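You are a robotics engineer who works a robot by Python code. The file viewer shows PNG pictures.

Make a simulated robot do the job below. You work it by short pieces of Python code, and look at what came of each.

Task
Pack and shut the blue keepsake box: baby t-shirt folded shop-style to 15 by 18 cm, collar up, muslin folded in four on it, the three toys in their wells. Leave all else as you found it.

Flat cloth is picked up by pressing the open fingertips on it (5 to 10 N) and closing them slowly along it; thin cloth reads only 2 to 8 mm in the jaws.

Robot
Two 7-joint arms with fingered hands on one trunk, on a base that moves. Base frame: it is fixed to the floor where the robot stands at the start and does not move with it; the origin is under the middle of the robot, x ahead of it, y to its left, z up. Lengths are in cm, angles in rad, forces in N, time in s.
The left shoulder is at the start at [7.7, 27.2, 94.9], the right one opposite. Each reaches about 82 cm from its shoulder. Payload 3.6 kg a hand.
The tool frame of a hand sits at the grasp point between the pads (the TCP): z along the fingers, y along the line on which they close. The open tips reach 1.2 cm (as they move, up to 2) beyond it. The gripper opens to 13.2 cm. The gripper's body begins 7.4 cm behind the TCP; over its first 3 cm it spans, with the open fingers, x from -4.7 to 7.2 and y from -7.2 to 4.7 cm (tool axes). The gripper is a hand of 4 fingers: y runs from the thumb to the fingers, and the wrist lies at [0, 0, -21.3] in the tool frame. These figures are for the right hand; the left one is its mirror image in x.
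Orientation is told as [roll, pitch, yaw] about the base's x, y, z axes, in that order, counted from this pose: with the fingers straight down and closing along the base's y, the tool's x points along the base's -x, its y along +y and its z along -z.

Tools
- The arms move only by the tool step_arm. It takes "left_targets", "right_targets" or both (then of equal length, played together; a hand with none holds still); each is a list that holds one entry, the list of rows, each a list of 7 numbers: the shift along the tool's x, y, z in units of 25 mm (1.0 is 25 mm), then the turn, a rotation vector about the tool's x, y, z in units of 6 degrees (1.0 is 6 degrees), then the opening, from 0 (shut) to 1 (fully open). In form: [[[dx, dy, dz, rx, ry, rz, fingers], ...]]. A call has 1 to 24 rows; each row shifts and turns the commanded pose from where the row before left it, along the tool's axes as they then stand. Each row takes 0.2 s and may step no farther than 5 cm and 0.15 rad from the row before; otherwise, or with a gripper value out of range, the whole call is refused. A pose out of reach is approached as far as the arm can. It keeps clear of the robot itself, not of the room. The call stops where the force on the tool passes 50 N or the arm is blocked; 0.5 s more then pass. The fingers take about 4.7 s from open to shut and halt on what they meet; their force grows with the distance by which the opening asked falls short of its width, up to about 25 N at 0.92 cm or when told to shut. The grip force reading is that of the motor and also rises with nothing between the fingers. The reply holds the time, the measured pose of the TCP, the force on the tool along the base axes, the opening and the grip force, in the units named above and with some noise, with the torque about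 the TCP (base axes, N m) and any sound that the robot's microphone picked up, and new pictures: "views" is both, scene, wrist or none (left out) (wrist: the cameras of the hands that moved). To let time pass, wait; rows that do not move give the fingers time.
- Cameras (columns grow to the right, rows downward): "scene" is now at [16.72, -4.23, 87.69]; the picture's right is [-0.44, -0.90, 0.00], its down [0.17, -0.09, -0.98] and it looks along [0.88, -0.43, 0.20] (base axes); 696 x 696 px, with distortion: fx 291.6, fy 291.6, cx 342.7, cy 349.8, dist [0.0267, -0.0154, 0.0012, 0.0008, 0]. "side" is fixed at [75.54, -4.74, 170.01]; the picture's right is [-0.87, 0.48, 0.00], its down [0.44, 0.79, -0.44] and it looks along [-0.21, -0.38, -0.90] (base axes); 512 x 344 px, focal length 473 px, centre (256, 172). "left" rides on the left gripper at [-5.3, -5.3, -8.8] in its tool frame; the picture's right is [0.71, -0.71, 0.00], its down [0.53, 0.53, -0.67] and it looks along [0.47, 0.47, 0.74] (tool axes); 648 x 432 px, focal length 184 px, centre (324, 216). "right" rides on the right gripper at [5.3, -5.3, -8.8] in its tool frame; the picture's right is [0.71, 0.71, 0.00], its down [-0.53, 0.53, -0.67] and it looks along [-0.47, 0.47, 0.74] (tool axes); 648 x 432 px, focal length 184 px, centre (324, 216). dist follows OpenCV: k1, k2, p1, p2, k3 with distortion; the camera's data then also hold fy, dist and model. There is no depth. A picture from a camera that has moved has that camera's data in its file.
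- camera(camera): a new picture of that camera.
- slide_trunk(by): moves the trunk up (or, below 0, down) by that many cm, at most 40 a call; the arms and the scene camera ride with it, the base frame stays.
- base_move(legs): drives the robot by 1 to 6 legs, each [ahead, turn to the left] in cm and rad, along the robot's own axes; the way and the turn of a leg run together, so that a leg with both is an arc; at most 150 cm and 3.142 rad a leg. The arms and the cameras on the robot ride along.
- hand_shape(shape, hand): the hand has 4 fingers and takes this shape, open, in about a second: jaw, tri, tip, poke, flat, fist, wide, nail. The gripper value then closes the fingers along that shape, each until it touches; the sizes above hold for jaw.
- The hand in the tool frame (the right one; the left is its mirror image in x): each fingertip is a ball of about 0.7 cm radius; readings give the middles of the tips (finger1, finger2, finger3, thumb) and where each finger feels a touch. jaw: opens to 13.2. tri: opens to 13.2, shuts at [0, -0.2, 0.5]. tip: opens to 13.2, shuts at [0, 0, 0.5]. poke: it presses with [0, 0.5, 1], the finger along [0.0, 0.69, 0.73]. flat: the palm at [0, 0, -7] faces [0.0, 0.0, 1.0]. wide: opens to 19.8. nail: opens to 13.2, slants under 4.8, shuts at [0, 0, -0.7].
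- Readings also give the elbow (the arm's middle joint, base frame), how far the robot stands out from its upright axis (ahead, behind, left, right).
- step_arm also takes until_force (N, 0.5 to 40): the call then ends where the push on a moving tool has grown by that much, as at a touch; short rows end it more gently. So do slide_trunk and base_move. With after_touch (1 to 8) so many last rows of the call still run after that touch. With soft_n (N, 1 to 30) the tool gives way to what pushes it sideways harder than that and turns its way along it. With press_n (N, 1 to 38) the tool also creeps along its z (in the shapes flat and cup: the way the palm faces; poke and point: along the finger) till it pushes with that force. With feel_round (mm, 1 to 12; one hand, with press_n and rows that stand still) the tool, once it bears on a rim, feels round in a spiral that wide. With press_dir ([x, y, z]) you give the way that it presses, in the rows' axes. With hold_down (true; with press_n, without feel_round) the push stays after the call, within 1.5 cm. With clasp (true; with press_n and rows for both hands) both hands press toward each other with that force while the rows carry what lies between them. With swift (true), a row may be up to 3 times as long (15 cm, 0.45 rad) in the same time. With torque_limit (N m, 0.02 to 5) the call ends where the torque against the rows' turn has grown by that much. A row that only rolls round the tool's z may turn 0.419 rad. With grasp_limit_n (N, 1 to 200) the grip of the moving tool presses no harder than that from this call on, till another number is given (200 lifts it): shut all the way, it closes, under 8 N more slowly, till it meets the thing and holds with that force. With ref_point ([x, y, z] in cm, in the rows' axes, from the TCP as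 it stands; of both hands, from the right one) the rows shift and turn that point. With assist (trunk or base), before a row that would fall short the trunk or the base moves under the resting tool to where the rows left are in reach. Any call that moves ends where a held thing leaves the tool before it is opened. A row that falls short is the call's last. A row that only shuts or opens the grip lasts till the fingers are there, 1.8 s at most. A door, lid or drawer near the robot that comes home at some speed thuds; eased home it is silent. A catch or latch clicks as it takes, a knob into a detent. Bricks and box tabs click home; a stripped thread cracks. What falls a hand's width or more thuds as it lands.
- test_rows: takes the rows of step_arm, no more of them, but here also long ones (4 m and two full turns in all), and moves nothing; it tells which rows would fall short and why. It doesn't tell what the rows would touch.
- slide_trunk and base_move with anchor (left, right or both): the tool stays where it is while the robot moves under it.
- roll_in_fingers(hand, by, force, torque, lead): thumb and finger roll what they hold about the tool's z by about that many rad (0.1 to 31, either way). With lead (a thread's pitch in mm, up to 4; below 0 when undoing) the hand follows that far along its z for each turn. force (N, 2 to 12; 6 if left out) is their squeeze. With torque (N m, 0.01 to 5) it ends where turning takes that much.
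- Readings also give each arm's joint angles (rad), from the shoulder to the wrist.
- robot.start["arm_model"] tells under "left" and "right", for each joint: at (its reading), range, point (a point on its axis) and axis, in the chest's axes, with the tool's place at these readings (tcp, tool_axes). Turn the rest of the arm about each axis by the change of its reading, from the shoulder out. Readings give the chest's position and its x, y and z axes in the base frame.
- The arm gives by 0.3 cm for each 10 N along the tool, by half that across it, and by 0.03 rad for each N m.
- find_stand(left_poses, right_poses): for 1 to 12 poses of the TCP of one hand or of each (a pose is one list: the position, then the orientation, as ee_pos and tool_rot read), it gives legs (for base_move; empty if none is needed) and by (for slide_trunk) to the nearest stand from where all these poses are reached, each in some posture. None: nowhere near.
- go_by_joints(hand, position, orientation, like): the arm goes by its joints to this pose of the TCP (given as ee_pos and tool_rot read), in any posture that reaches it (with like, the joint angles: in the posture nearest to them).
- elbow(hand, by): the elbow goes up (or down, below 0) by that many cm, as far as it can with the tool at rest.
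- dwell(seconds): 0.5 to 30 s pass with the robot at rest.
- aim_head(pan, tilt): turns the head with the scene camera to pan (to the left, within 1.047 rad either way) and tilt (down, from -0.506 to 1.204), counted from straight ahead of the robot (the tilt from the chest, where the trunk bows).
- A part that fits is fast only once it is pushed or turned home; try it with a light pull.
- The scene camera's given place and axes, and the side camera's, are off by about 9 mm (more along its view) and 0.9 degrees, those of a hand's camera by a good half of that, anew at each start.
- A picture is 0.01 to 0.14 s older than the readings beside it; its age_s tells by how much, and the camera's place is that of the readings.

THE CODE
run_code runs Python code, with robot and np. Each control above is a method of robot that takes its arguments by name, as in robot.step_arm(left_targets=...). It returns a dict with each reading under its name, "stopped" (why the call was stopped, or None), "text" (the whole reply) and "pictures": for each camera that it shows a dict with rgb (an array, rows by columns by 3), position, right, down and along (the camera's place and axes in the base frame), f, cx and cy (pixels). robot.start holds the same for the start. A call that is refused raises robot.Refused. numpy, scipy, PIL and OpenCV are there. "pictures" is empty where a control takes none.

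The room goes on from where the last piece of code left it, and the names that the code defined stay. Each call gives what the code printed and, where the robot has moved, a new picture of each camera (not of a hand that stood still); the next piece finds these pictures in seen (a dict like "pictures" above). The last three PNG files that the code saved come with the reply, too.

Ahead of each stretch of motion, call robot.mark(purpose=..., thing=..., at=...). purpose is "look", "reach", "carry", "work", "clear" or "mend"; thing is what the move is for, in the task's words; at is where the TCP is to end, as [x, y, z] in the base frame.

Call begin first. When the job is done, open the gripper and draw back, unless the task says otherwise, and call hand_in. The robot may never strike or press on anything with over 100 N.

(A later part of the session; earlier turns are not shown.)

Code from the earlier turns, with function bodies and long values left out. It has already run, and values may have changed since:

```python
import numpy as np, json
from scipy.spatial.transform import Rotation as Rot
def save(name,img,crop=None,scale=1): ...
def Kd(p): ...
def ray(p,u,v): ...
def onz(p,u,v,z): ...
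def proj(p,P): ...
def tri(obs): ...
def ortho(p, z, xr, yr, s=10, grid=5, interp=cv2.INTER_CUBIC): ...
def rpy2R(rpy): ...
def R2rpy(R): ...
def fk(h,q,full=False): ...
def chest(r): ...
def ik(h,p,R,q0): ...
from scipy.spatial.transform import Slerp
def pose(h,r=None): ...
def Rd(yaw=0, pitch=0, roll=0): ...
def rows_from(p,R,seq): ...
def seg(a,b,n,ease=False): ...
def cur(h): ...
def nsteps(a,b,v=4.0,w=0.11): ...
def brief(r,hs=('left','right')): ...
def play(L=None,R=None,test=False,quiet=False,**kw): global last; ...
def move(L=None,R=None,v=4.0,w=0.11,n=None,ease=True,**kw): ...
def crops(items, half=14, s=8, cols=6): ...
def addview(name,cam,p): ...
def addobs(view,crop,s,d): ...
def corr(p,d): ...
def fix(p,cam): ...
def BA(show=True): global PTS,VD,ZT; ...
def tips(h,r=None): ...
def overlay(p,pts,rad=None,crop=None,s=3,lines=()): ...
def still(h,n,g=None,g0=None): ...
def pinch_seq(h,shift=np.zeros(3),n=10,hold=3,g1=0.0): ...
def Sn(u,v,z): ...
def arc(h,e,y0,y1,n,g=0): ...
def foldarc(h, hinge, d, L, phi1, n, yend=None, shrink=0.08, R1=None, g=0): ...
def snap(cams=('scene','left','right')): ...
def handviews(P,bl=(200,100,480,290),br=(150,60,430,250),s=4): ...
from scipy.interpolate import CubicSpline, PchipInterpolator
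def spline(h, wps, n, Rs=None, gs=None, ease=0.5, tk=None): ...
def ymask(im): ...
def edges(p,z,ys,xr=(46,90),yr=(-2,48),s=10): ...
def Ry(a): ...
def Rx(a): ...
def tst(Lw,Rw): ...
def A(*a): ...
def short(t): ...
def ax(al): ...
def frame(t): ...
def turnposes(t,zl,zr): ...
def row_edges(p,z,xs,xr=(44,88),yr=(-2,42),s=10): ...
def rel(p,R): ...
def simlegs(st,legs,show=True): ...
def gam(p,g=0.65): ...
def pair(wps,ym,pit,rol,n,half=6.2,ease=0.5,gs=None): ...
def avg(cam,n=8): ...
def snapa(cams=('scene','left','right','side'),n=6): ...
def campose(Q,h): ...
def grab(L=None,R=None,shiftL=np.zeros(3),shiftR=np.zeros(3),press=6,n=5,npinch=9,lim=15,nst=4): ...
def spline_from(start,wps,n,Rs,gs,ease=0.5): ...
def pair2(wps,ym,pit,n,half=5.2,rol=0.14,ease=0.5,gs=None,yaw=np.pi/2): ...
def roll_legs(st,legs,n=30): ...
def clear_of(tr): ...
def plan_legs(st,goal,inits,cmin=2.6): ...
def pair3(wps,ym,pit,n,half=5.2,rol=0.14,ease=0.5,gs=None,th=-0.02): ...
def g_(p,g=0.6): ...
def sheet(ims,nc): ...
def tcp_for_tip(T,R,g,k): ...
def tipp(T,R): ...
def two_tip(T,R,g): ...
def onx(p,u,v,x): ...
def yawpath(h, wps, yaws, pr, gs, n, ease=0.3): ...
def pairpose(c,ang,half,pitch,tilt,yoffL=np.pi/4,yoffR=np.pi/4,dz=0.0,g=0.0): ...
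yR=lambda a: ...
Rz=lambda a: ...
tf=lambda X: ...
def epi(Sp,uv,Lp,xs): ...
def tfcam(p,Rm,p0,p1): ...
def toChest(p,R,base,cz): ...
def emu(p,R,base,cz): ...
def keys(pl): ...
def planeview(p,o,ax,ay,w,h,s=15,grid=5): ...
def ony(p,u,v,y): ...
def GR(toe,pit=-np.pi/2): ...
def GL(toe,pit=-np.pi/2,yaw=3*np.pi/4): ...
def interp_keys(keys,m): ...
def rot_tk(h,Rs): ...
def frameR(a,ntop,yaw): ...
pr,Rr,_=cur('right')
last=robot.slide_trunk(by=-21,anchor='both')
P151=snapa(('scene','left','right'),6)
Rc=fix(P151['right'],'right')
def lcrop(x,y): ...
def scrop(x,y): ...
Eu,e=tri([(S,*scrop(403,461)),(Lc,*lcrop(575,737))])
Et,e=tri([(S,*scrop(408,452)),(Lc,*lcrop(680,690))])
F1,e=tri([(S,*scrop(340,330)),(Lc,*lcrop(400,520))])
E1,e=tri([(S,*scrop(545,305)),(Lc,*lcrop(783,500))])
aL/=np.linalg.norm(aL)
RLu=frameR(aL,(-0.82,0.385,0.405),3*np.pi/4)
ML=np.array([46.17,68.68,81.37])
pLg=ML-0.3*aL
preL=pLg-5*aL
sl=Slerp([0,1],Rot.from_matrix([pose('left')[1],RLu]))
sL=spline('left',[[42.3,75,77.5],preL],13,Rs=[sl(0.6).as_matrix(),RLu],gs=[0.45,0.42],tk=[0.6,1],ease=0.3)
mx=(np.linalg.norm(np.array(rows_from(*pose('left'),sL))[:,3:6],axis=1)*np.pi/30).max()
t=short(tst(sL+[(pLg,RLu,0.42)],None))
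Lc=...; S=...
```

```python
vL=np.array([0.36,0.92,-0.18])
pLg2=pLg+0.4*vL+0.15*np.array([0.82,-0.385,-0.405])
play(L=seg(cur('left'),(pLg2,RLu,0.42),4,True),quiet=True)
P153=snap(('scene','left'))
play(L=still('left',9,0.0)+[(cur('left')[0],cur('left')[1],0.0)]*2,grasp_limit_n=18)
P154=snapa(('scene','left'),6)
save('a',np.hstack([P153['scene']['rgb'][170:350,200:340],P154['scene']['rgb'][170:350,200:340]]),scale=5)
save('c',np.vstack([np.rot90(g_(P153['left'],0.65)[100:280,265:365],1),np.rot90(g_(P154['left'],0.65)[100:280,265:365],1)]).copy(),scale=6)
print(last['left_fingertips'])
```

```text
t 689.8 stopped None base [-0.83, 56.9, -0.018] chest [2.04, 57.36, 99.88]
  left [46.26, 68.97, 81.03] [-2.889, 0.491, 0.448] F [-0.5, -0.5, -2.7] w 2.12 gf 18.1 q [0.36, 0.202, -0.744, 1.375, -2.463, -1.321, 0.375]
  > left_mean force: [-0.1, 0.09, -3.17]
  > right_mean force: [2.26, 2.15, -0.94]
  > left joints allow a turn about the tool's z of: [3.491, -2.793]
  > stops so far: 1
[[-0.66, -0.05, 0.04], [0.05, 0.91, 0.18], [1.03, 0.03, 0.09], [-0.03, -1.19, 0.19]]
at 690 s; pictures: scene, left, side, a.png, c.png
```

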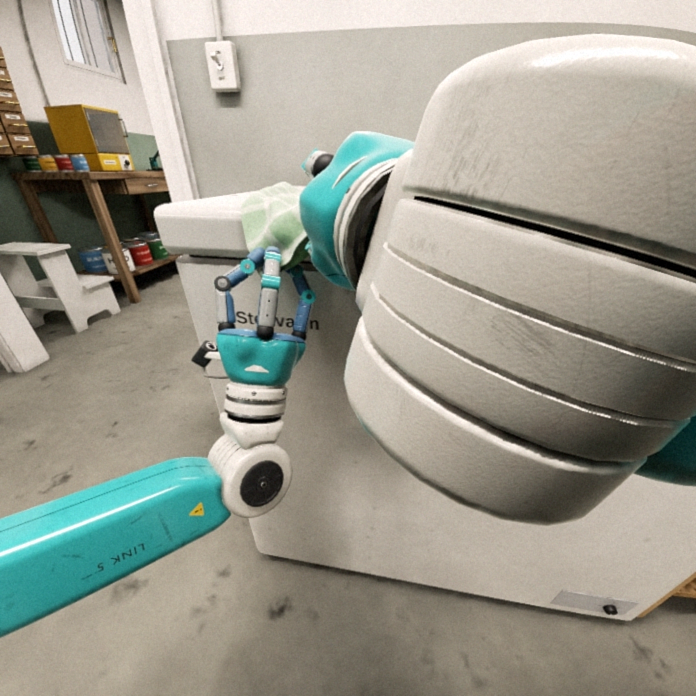

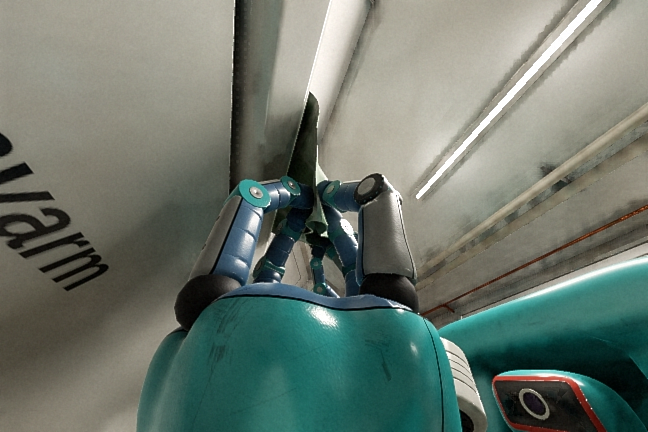

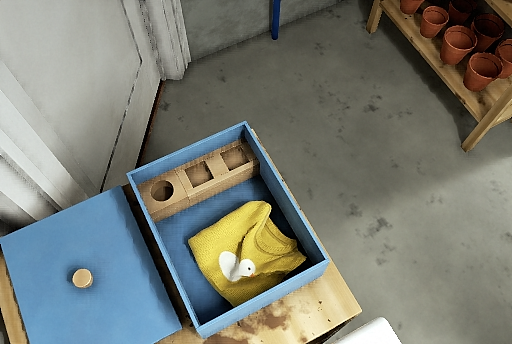

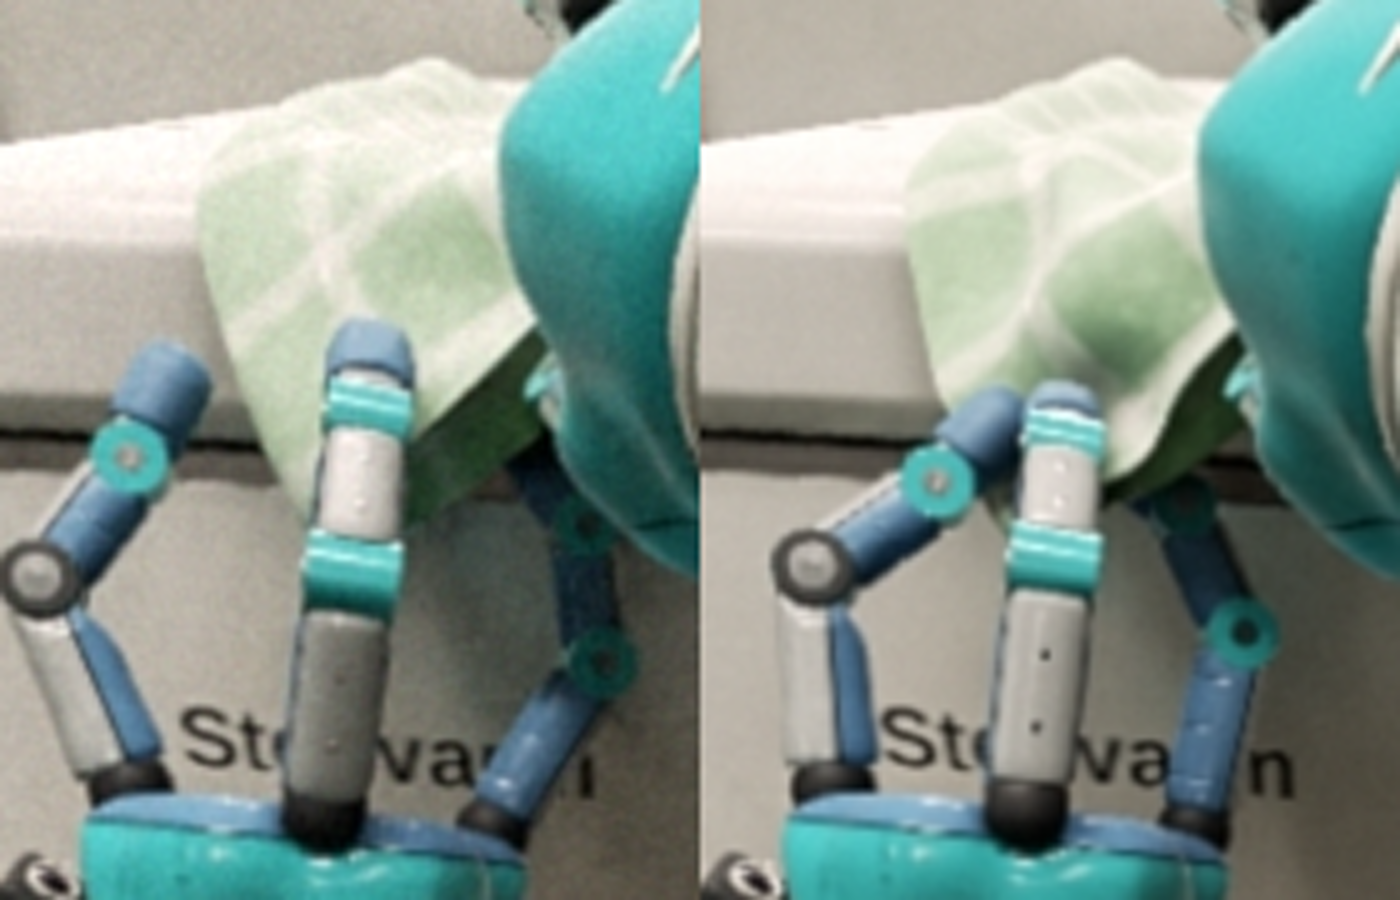

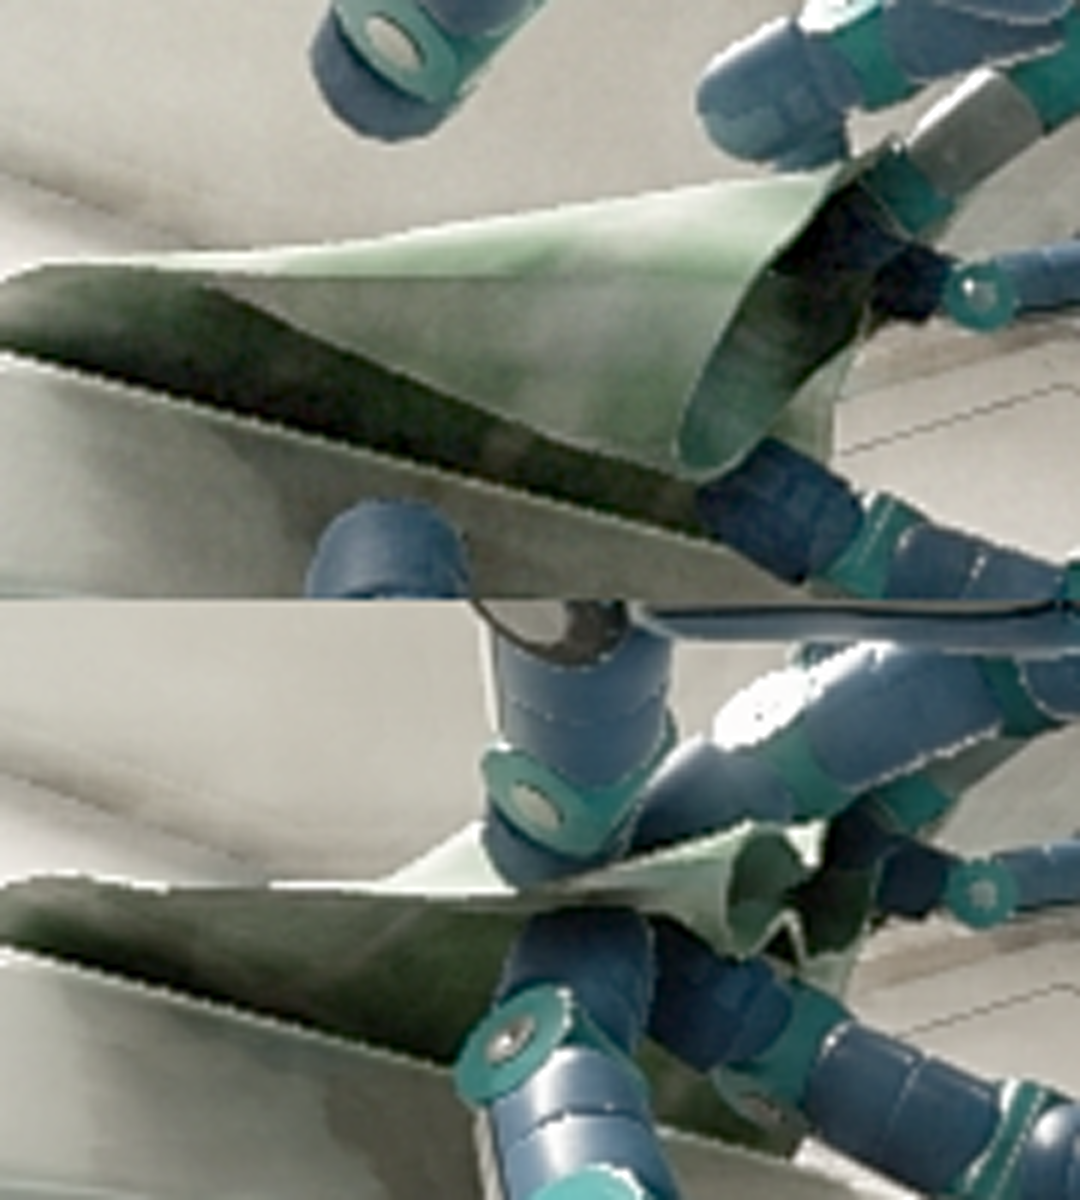

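```python
pr,Rr,_=cur('right')
RLv=GL(0.25,-1.75); pLv=np.array([43.0,71.8,85.6])
sl=Slerp([0,1],Rot.from_matrix([pose('left')[1],RLv]))
sL=spline('left',[[44.3,70.6,83.2],pLv],10,Rs=[sl(0.5).as_matrix(),RLv],tk=[1,2],ease=0.4)
aR=np.array([0.52,0.1,0.85]); RRu=frameR(aR,(-0.82,-0.385,0.405),np.pi/4)
sR=[(pr,Rr,0.0)]*5+[(pr,Rr,g) for g in (0.08,0.16,0.24,0.32)]+[(pr+np.array([0,0,-0.3]),Rr,0.38)]
sr=Slerp([0,1],Rot.from_matrix([Rr,RRu]))
f=PchipInterpolator([0,4,8,14],np.array([pr+[0,0,-0.3],[40.3,59.8,84.5],[39.8,58.7,79.5],[41.8,59,74.0]]))
for k in range(1,15): sR.append((f(k),sr(max(0,(k-1)/13)).as_matrix(),0.42))
sL+=[sL[-1]]*14
mx=max((np.linalg.norm(np.array(rows_from(*pose(h),s_))[:,3:6],axis=1)*np.pi/30).max() for h,s_ in (('left',sL),('right',sR))); print(mx)
t=short(tst(sL,sR)); print(t)
if t.startswith('every') and mx<0.149:
    robot.mark(purpose='mend',thing='muslin',at=sR[-1][0].tolist())
    play(L=sL,R=sR)
    P155=snapa(('scene','left','right'),6)
    S=fix(P155['scene'],'scene'); Lc=fix(P155['left'],'left'); Rc=fix(P155['right'],'right')
    save('a',S,crop=(180,150,460,400),scale=4)
    save('b',np.rot90(gam(Rc,0.6)['rgb'][40:300,230:420],-1).copy(),scale=5)
    save('c',np.rot90(gam(Lc,0.7)['rgb'][60:300,230:420],1).copy(),scale=5)
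```

```text
0.10777124818804404
every row is in reach
t 695.8 stopped None base [-0.83, 56.9, -0.018] chest [2.02, 57.37, 99.9]
  left [42.95, 71.85, 85.55] [-1.822, 0.766, 1.145] F [-0.1, 0.0, -4.2] w 1.64 gf 18.4 q [0.035, 0.426, -0.621, 2.416, -0.873, -0.67, -1.37]
  right [41.67, 59.0, 74.06] [-2.822, -0.464, 2.697] F [1.5, 0.5, 0.7] w 5.4 gf 0.0 q [0.756, -0.079, -1.529, 0.745, -1.874, -1.852, 0.187]
  > left joints allow a turn about the tool's z of: [2.618, -2.793]
  > right joints allow a turn about the tool's z of: [2.793, -3.142]
  > stops so far: 1
at 696 s; pictures: scene, right, left, side, a.png, b.png, c.png
```

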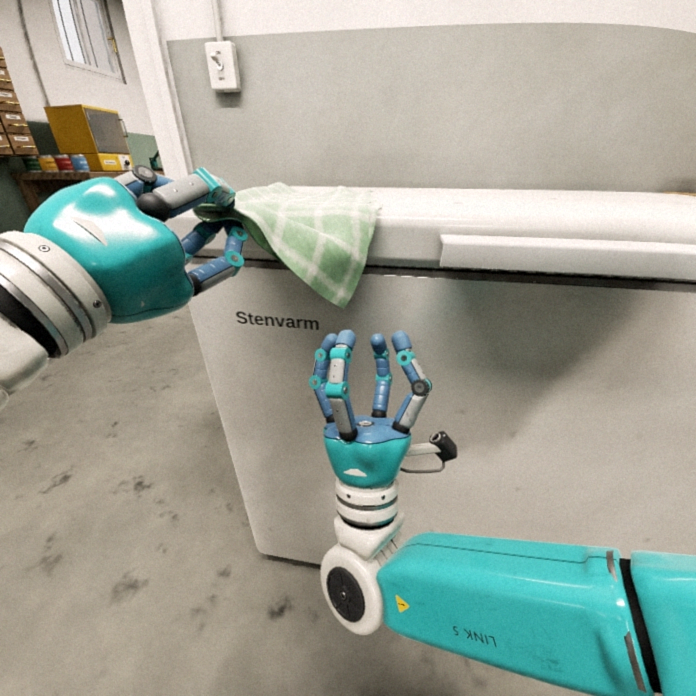

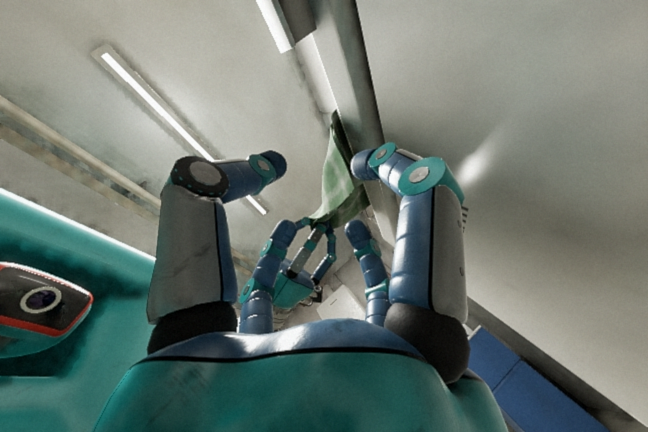

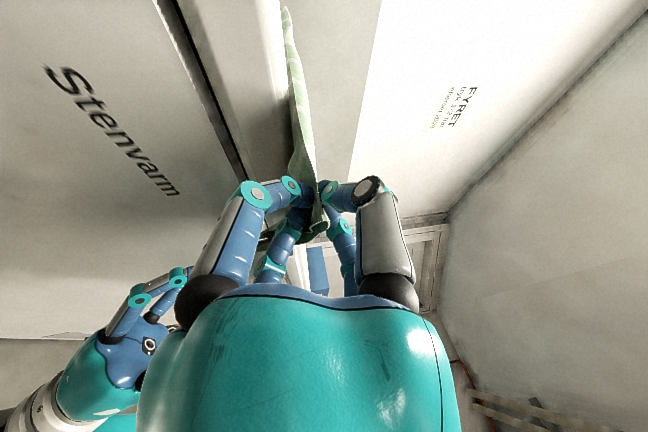

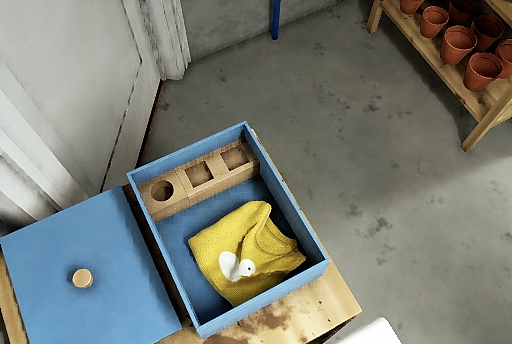

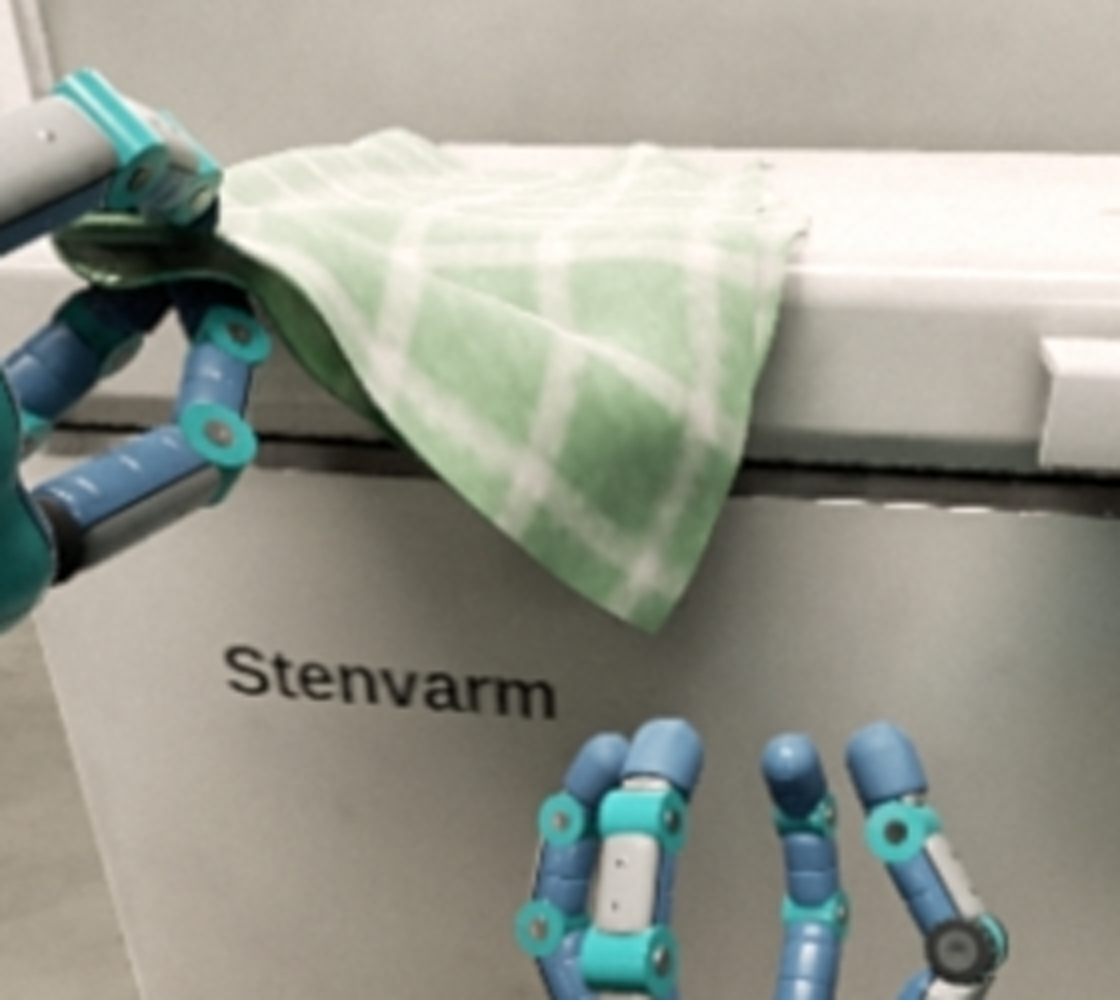

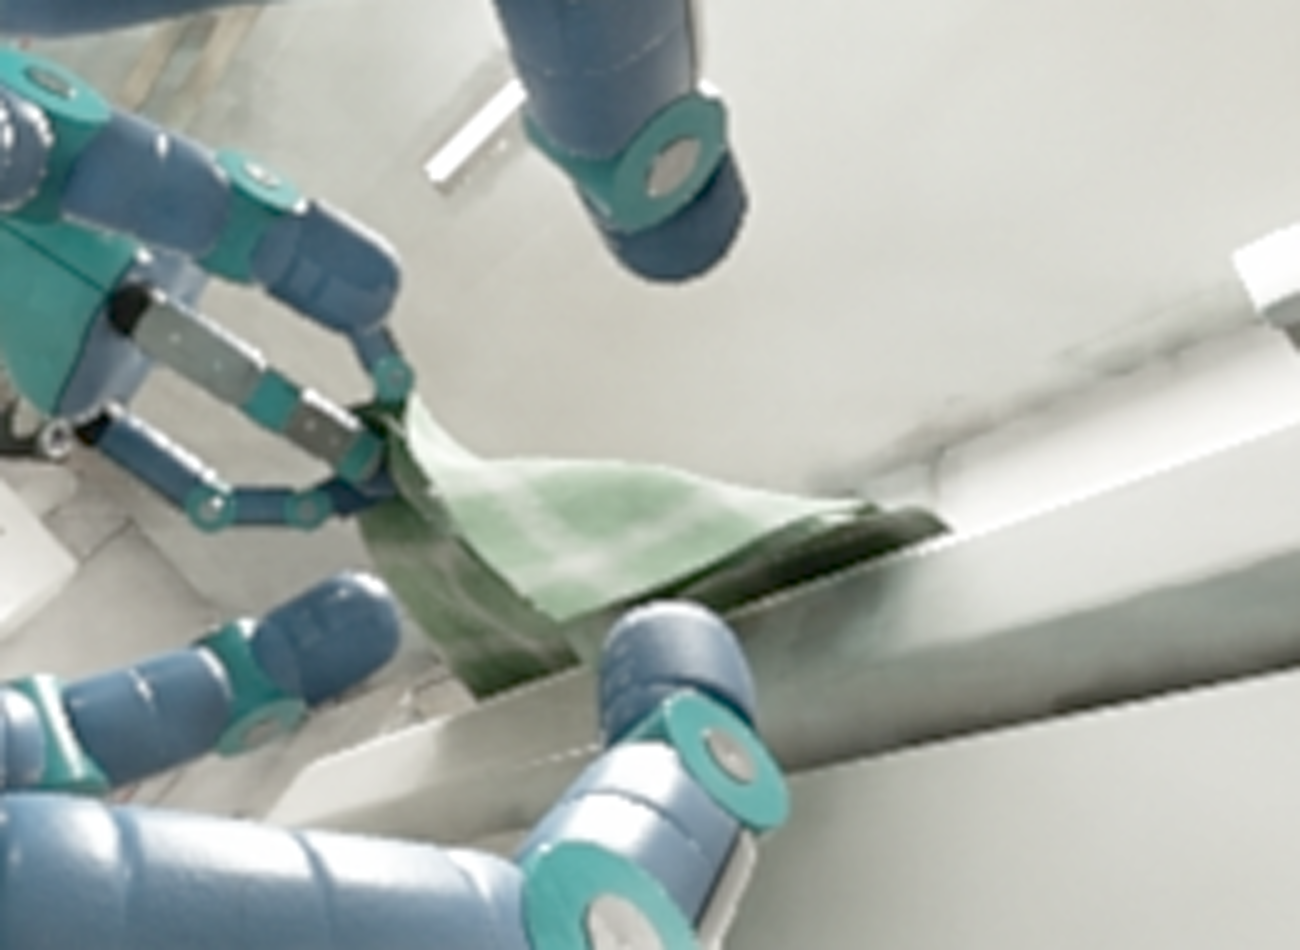

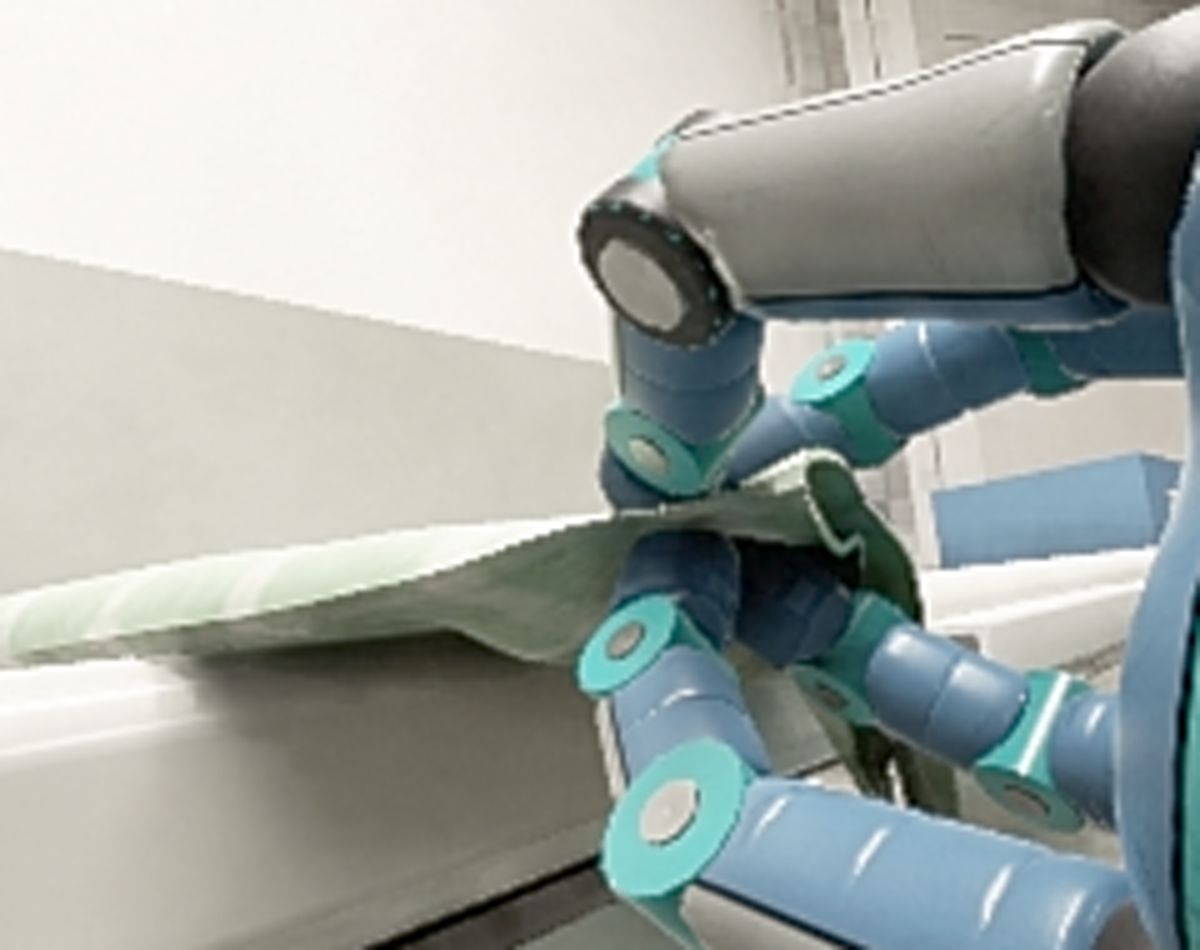

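```python
P156=snapa(('scene','left','right'),10)
S=fix(P156['scene'],'scene'); Lc=fix(P156['left'],'left'); Rc=fix(P156['right'],'right')
def rcrop(x,y): return (230+y/5,299-x/5)
def scrop(x,y): return (180+x/4,150+y/4)
Cc,e=tri([(S,*scrop(653,634)),(Rc,*rcrop(560,622))]); print('C',Cc,e,proj(Lc,Cc))
L1,e=tri([(S,*scrop(742,460)),(Rc,*rcrop(790,520))]); print('long',L1,e)
E1,e=tri([(S,*scrop(480,510)),(Rc,*rcrop(480,550))]); print('end',E1,e)
save('b',np.rot90(gam(Rc,0.8)['rgb'][150:225,315:385],-1).copy(),scale=14)
save('c',np.rot90(gam(Lc,0.55)['rgb'][215:275,240:300],1).copy(),scale=14)
for z in (76,77,78,79): print(z,onz(Rc,*rcrop(590,672),z).round(1),proj(Lc,onz(Rc,*rcrop(590,672),z)).round(0),proj(S,onz(Rc,*rcrop(590,672),z)).round(0))
```

```text
C [45.38 61.36 76.07] [0.2, 0.2] [[229.02 252.16]]
long [47.14 59.29 80.25] [0.08, 0.08]
end [44.81 65.38 79.46] [0.04, 0.04]
76 [46.4 61.7 76. ] [[228. 243.]] [[339. 306.]]
77 [47.  62.7 77. ] [[235. 233.]] [[331. 295.]]
78 [47.6 63.6 78. ] [[241. 223.]] [[324. 283.]]
79 [48.2 64.6 79. ] [[248. 213.]] [[316. 272.]]
at 696 s; pictures: b.png, c.png
```

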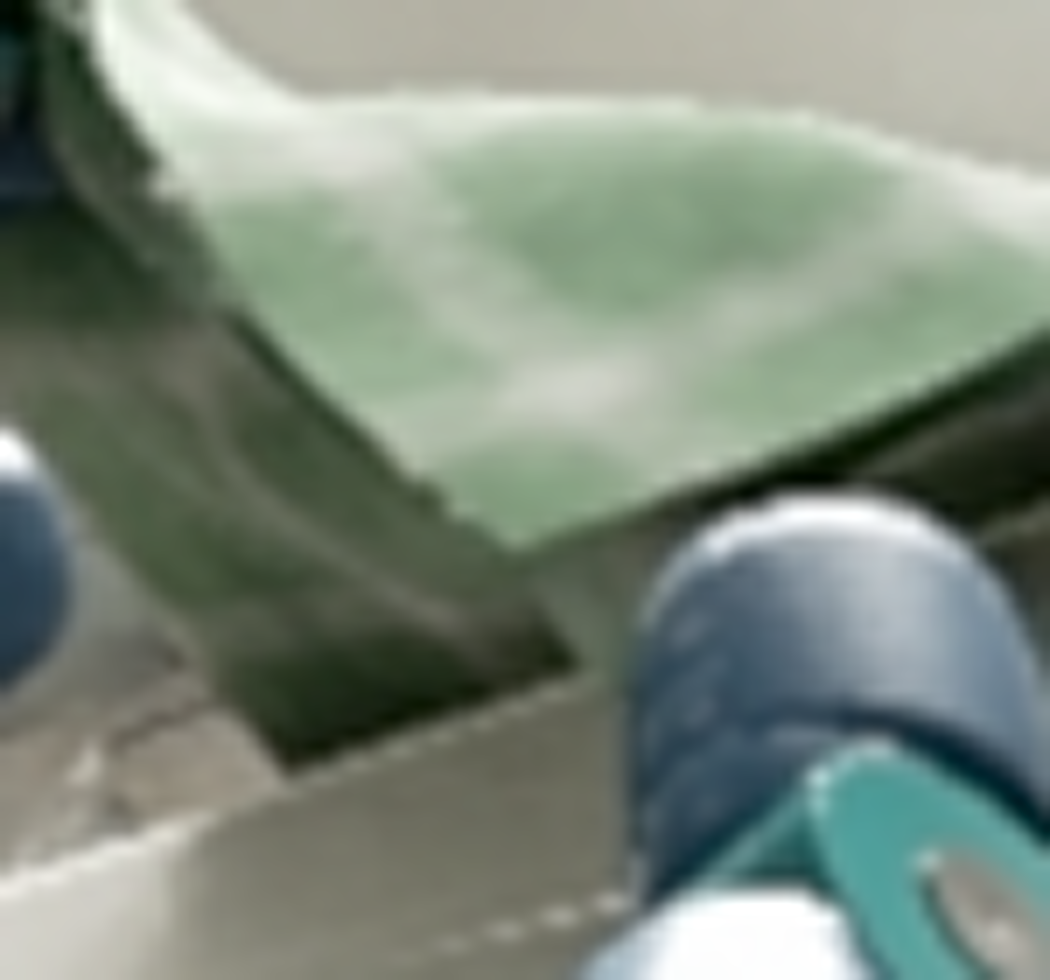

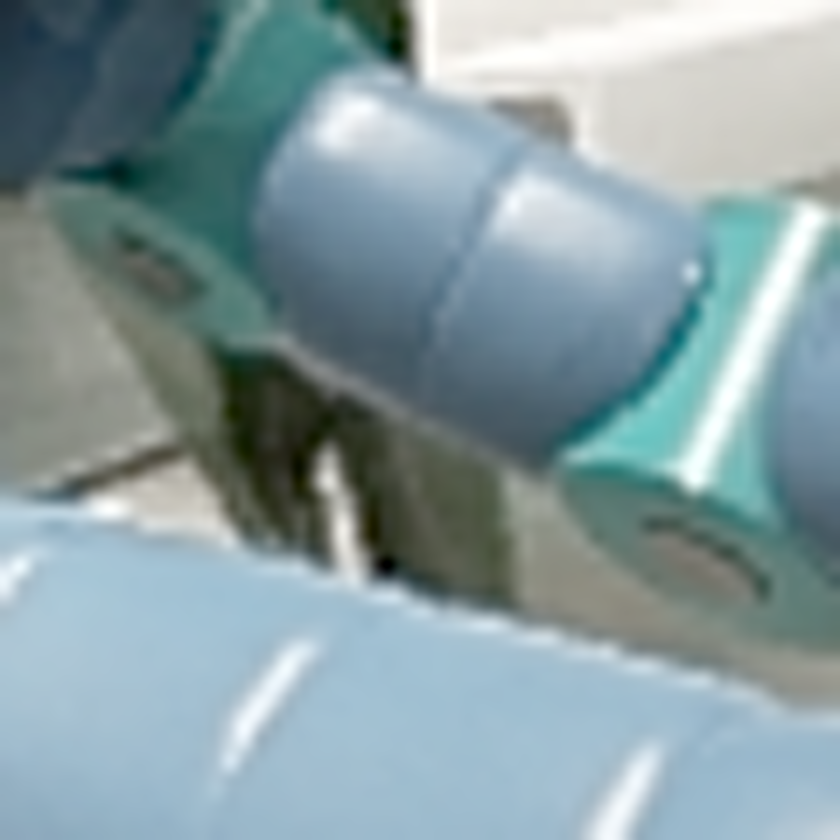

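```python
aR=np.array([0.5,0.08,0.86]); aR/=np.linalg.norm(aR); RRu=frameR(aR,(-0.92,-0.32,0.22),np.pi/4)
MR=np.array([46.5,62.3,79.35]); pRg=MR-0.3*aR; b=np.array([0.22,0.04,0.97])
sR=spline('right',[pRg-5.3*b,pRg],10,Rs=[RRu,RRu],gs=[0.42,0.42],ease=0.4)
t=short(tst(None,sR)); print(t)
if t.startswith('every'):
    robot.mark(purpose='reach',thing='muslin',at=pRg.tolist())
    play(R=sR)
    P157=snapa(('scene','right'),6)
    S=fix(P157['scene'],'scene'); Rc=fix(P157['right'],'right')
    save('a',S,crop=(250,180,430,380),scale=5)
    save('b',np.rot90(gam(Rc,0.7)['rgb'][90:300,250:400],-1).copy(),scale=6)
    print(tips('right').round(2))
```

```text
right hand would fall short: row 2, 3, 4, 5 (row 2: the arm would meet the robot's body; short by 1.1 cm and 0.017 rad; the last pose is in reach with the trunk moved by -5.0 cm)
at 696 s; pictures: scene, side
```

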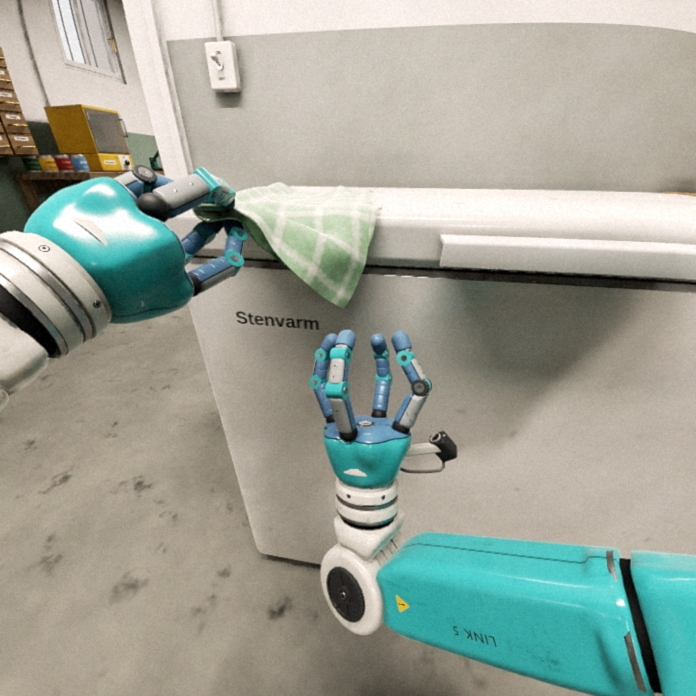

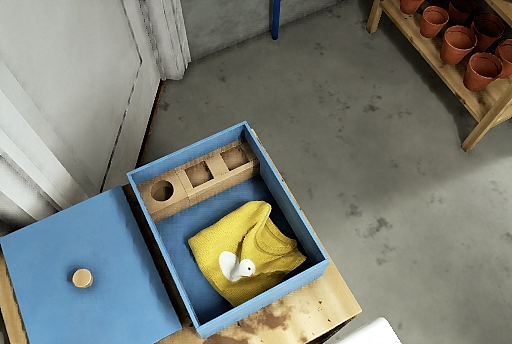

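```python
for ay,back in [(0.16,4.6),(0.22,4.6),(0.28,4.6),(0.34,4.6)]:
    aR=np.array([0.47,ay,0.86]); aR/=np.linalg.norm(aR); RRu=frameR(aR,(-0.92,-0.32,0.22),np.pi/4)
    pRg=MR-0.3*aR
    sR=spline('right',[pRg-back*b,pRg],10,Rs=[RRu,RRu],gs=[0.42,0.42],ease=0.4)
    t=short(tst(None,sR)); print(ay,t[:200])
    if t.startswith('every'): break
if t.startswith('every'):
    robot.mark(purpose='reach',thing='muslin',at=pRg.tolist())
    play(R=sR)
    P157=snapa(('scene','right'),6)
    S=fix(P157['scene'],'scene'); Rc=fix(P157['right'],'right')
    save('a',S,crop=(250,180,430,380),scale=5)
    save('b',np.rot90(gam(Rc,0.7)['rgb'][90:300,250:400],-1).copy(),scale=6)
    print(tips('right').round(2))
```

```text
0.16 right hand would fall short: row 2, 3, 4, 5 (row 2: the arm would meet the robot's body; short by 1.1 cm and 0.017 rad; another posture of the arm reaches the last pose)
0.22 right hand would fall short: row 2, 3, 4 (row 2: the arm would meet the robot's body; short by 0.9 cm and 0.035 rad; another posture of the arm reaches the last pose)
0.28 right hand would fall short: row 2, 3, 4 (row 2: the arm would meet the robot's body; short by 0.4 cm and 0.017 rad; another posture of the arm reaches the last pose)
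0.34 every row is in reach
t 699.0 stopped None base [-0.83, 56.9, -0.018] chest [2.03, 57.37, 99.9]
  right [46.55, 62.17, 79.03] [-2.604, -0.265, 2.608] F [1.5, 0.5, 0.5] w 5.4 gf 0.1 q [0.925, 0.051, -1.532, 0.908, -1.881, -1.6, -0.014]
  > right joints allow a turn about the tool's z of: [2.967, -3.142]
  > stops so far: 1
[[49.69 60.66 78.7 ]
 [47.94 65.13 77.86]
 [43.96 64.02 80.39]
 [45.66 59.52 81.3 ]]
at 699 s; pictures: scene, right, side, a.png, b.png
```

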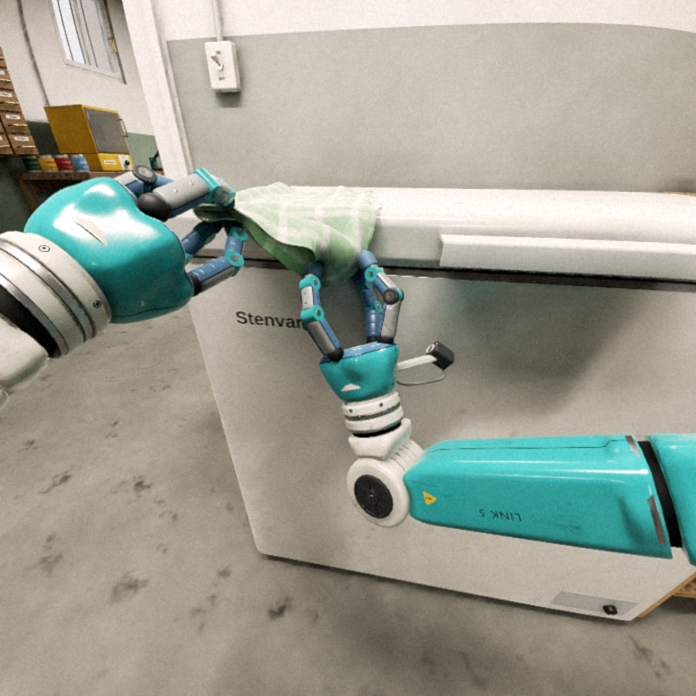

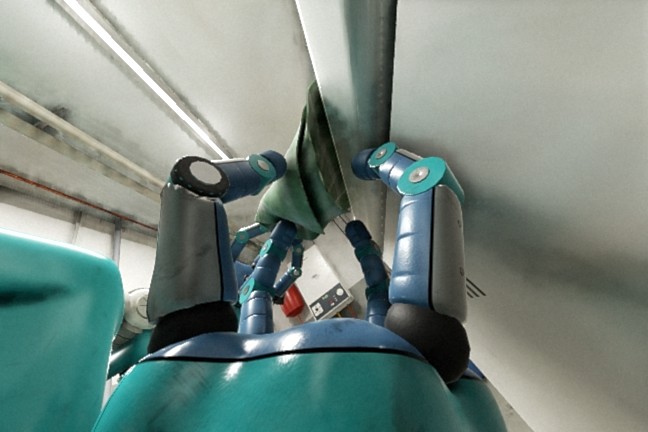

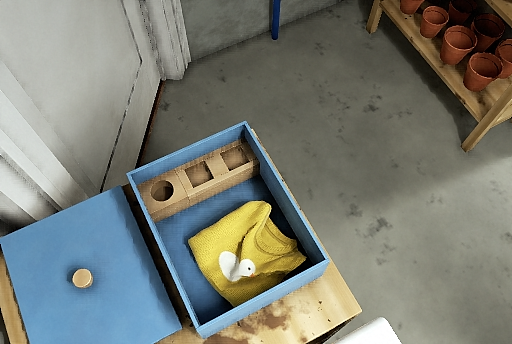

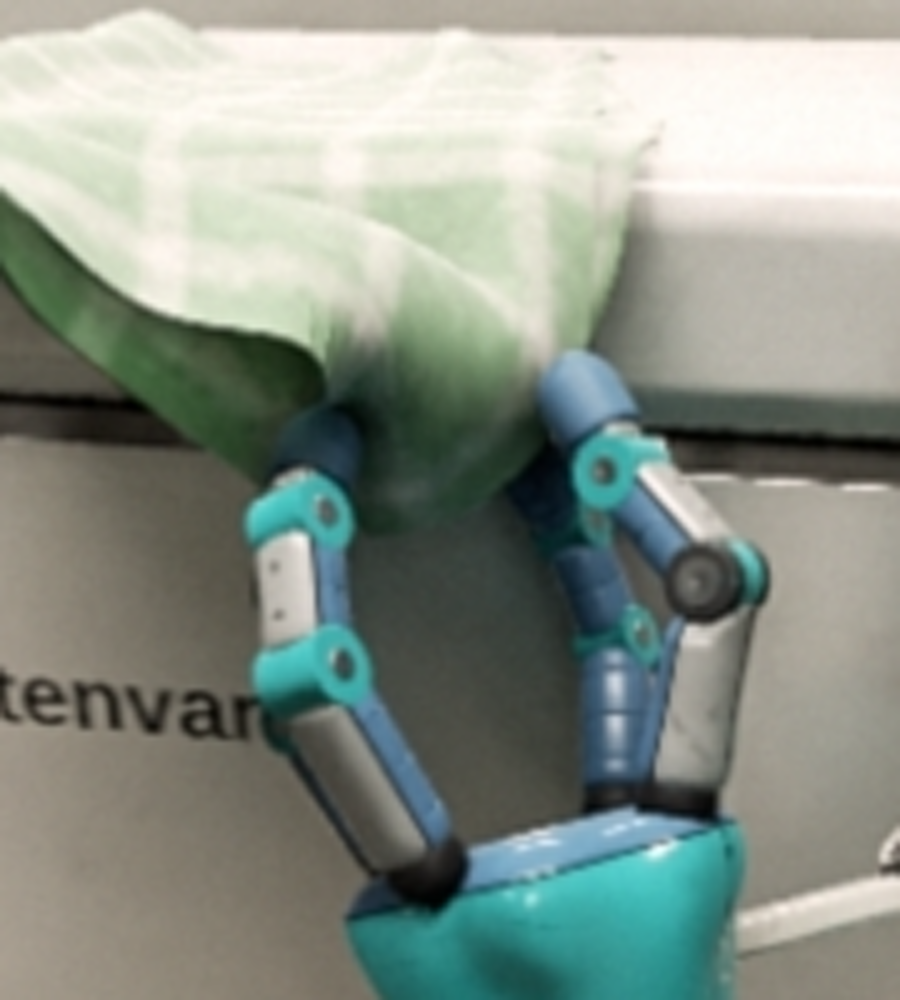

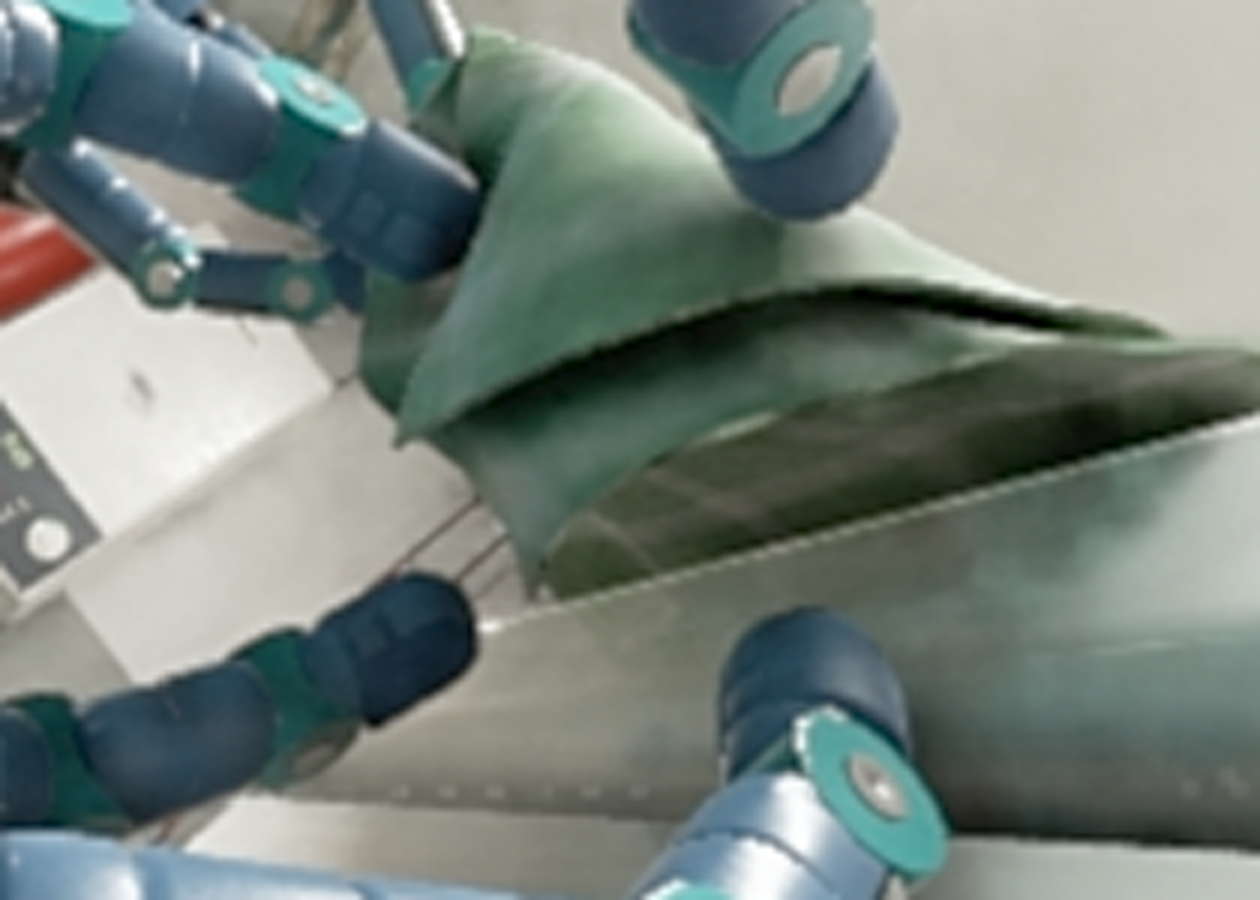

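```python
p,R,_=cur('right')
out=np.array([-0.92,-0.32,0.22])
pRg2=pRg+0.9*out
sR=[(p+[-0.4,-0.2,-1.2],R,0.46),(p+[-1.2,-0.5,-2.4],R,0.5),(p+[-1.7,-0.6,-2.8],R,0.5),(pRg2-2.0*b,R,0.5),(pRg2-1.0*b,R,0.5),(pRg2-0.3*b,R,0.5),(pRg2,R,0.5)]
t=short(tst(None,sR)); print(t)
if t.startswith('every'):
    robot.mark(purpose='mend',thing='muslin',at=pRg2.tolist())
    play(R=sR)
    P158=snapa(('scene','right'),6)
    S=fix(P158['scene'],'scene'); Rc=fix(P158['right'],'right')
    save('a',S,crop=(250,180,430,380),scale=5)
    save('b',np.rot90(gam(Rc,0.7)['rgb'][90:300,250:400],-1).copy(),scale=6)
    print(tips('right').round(2))
```

```text
every row is in reach
t 700.7 stopped None base [-0.84, 56.9, -0.018] chest [2.03, 57.36, 99.9]
  right [45.6, 61.93, 79.27] [-2.604, -0.265, 2.608] F [1.3, 0.2, 0.5] w 6.48 gf 0.1 q [0.913, 0.08, -1.534, 0.984, -1.894, -1.592, -0.058]
  > right joints allow a turn about the tool's z of: [2.967, -3.142]
  > stops so far: 1
[[49.07 60.19 78.7 ]
 [47.16 65.33 77.84]
 [42.57 64.05 80.71]
 [44.63 58.91 81.74]]
at 701 s; pictures: scene, right, side, a.png, b.png
```

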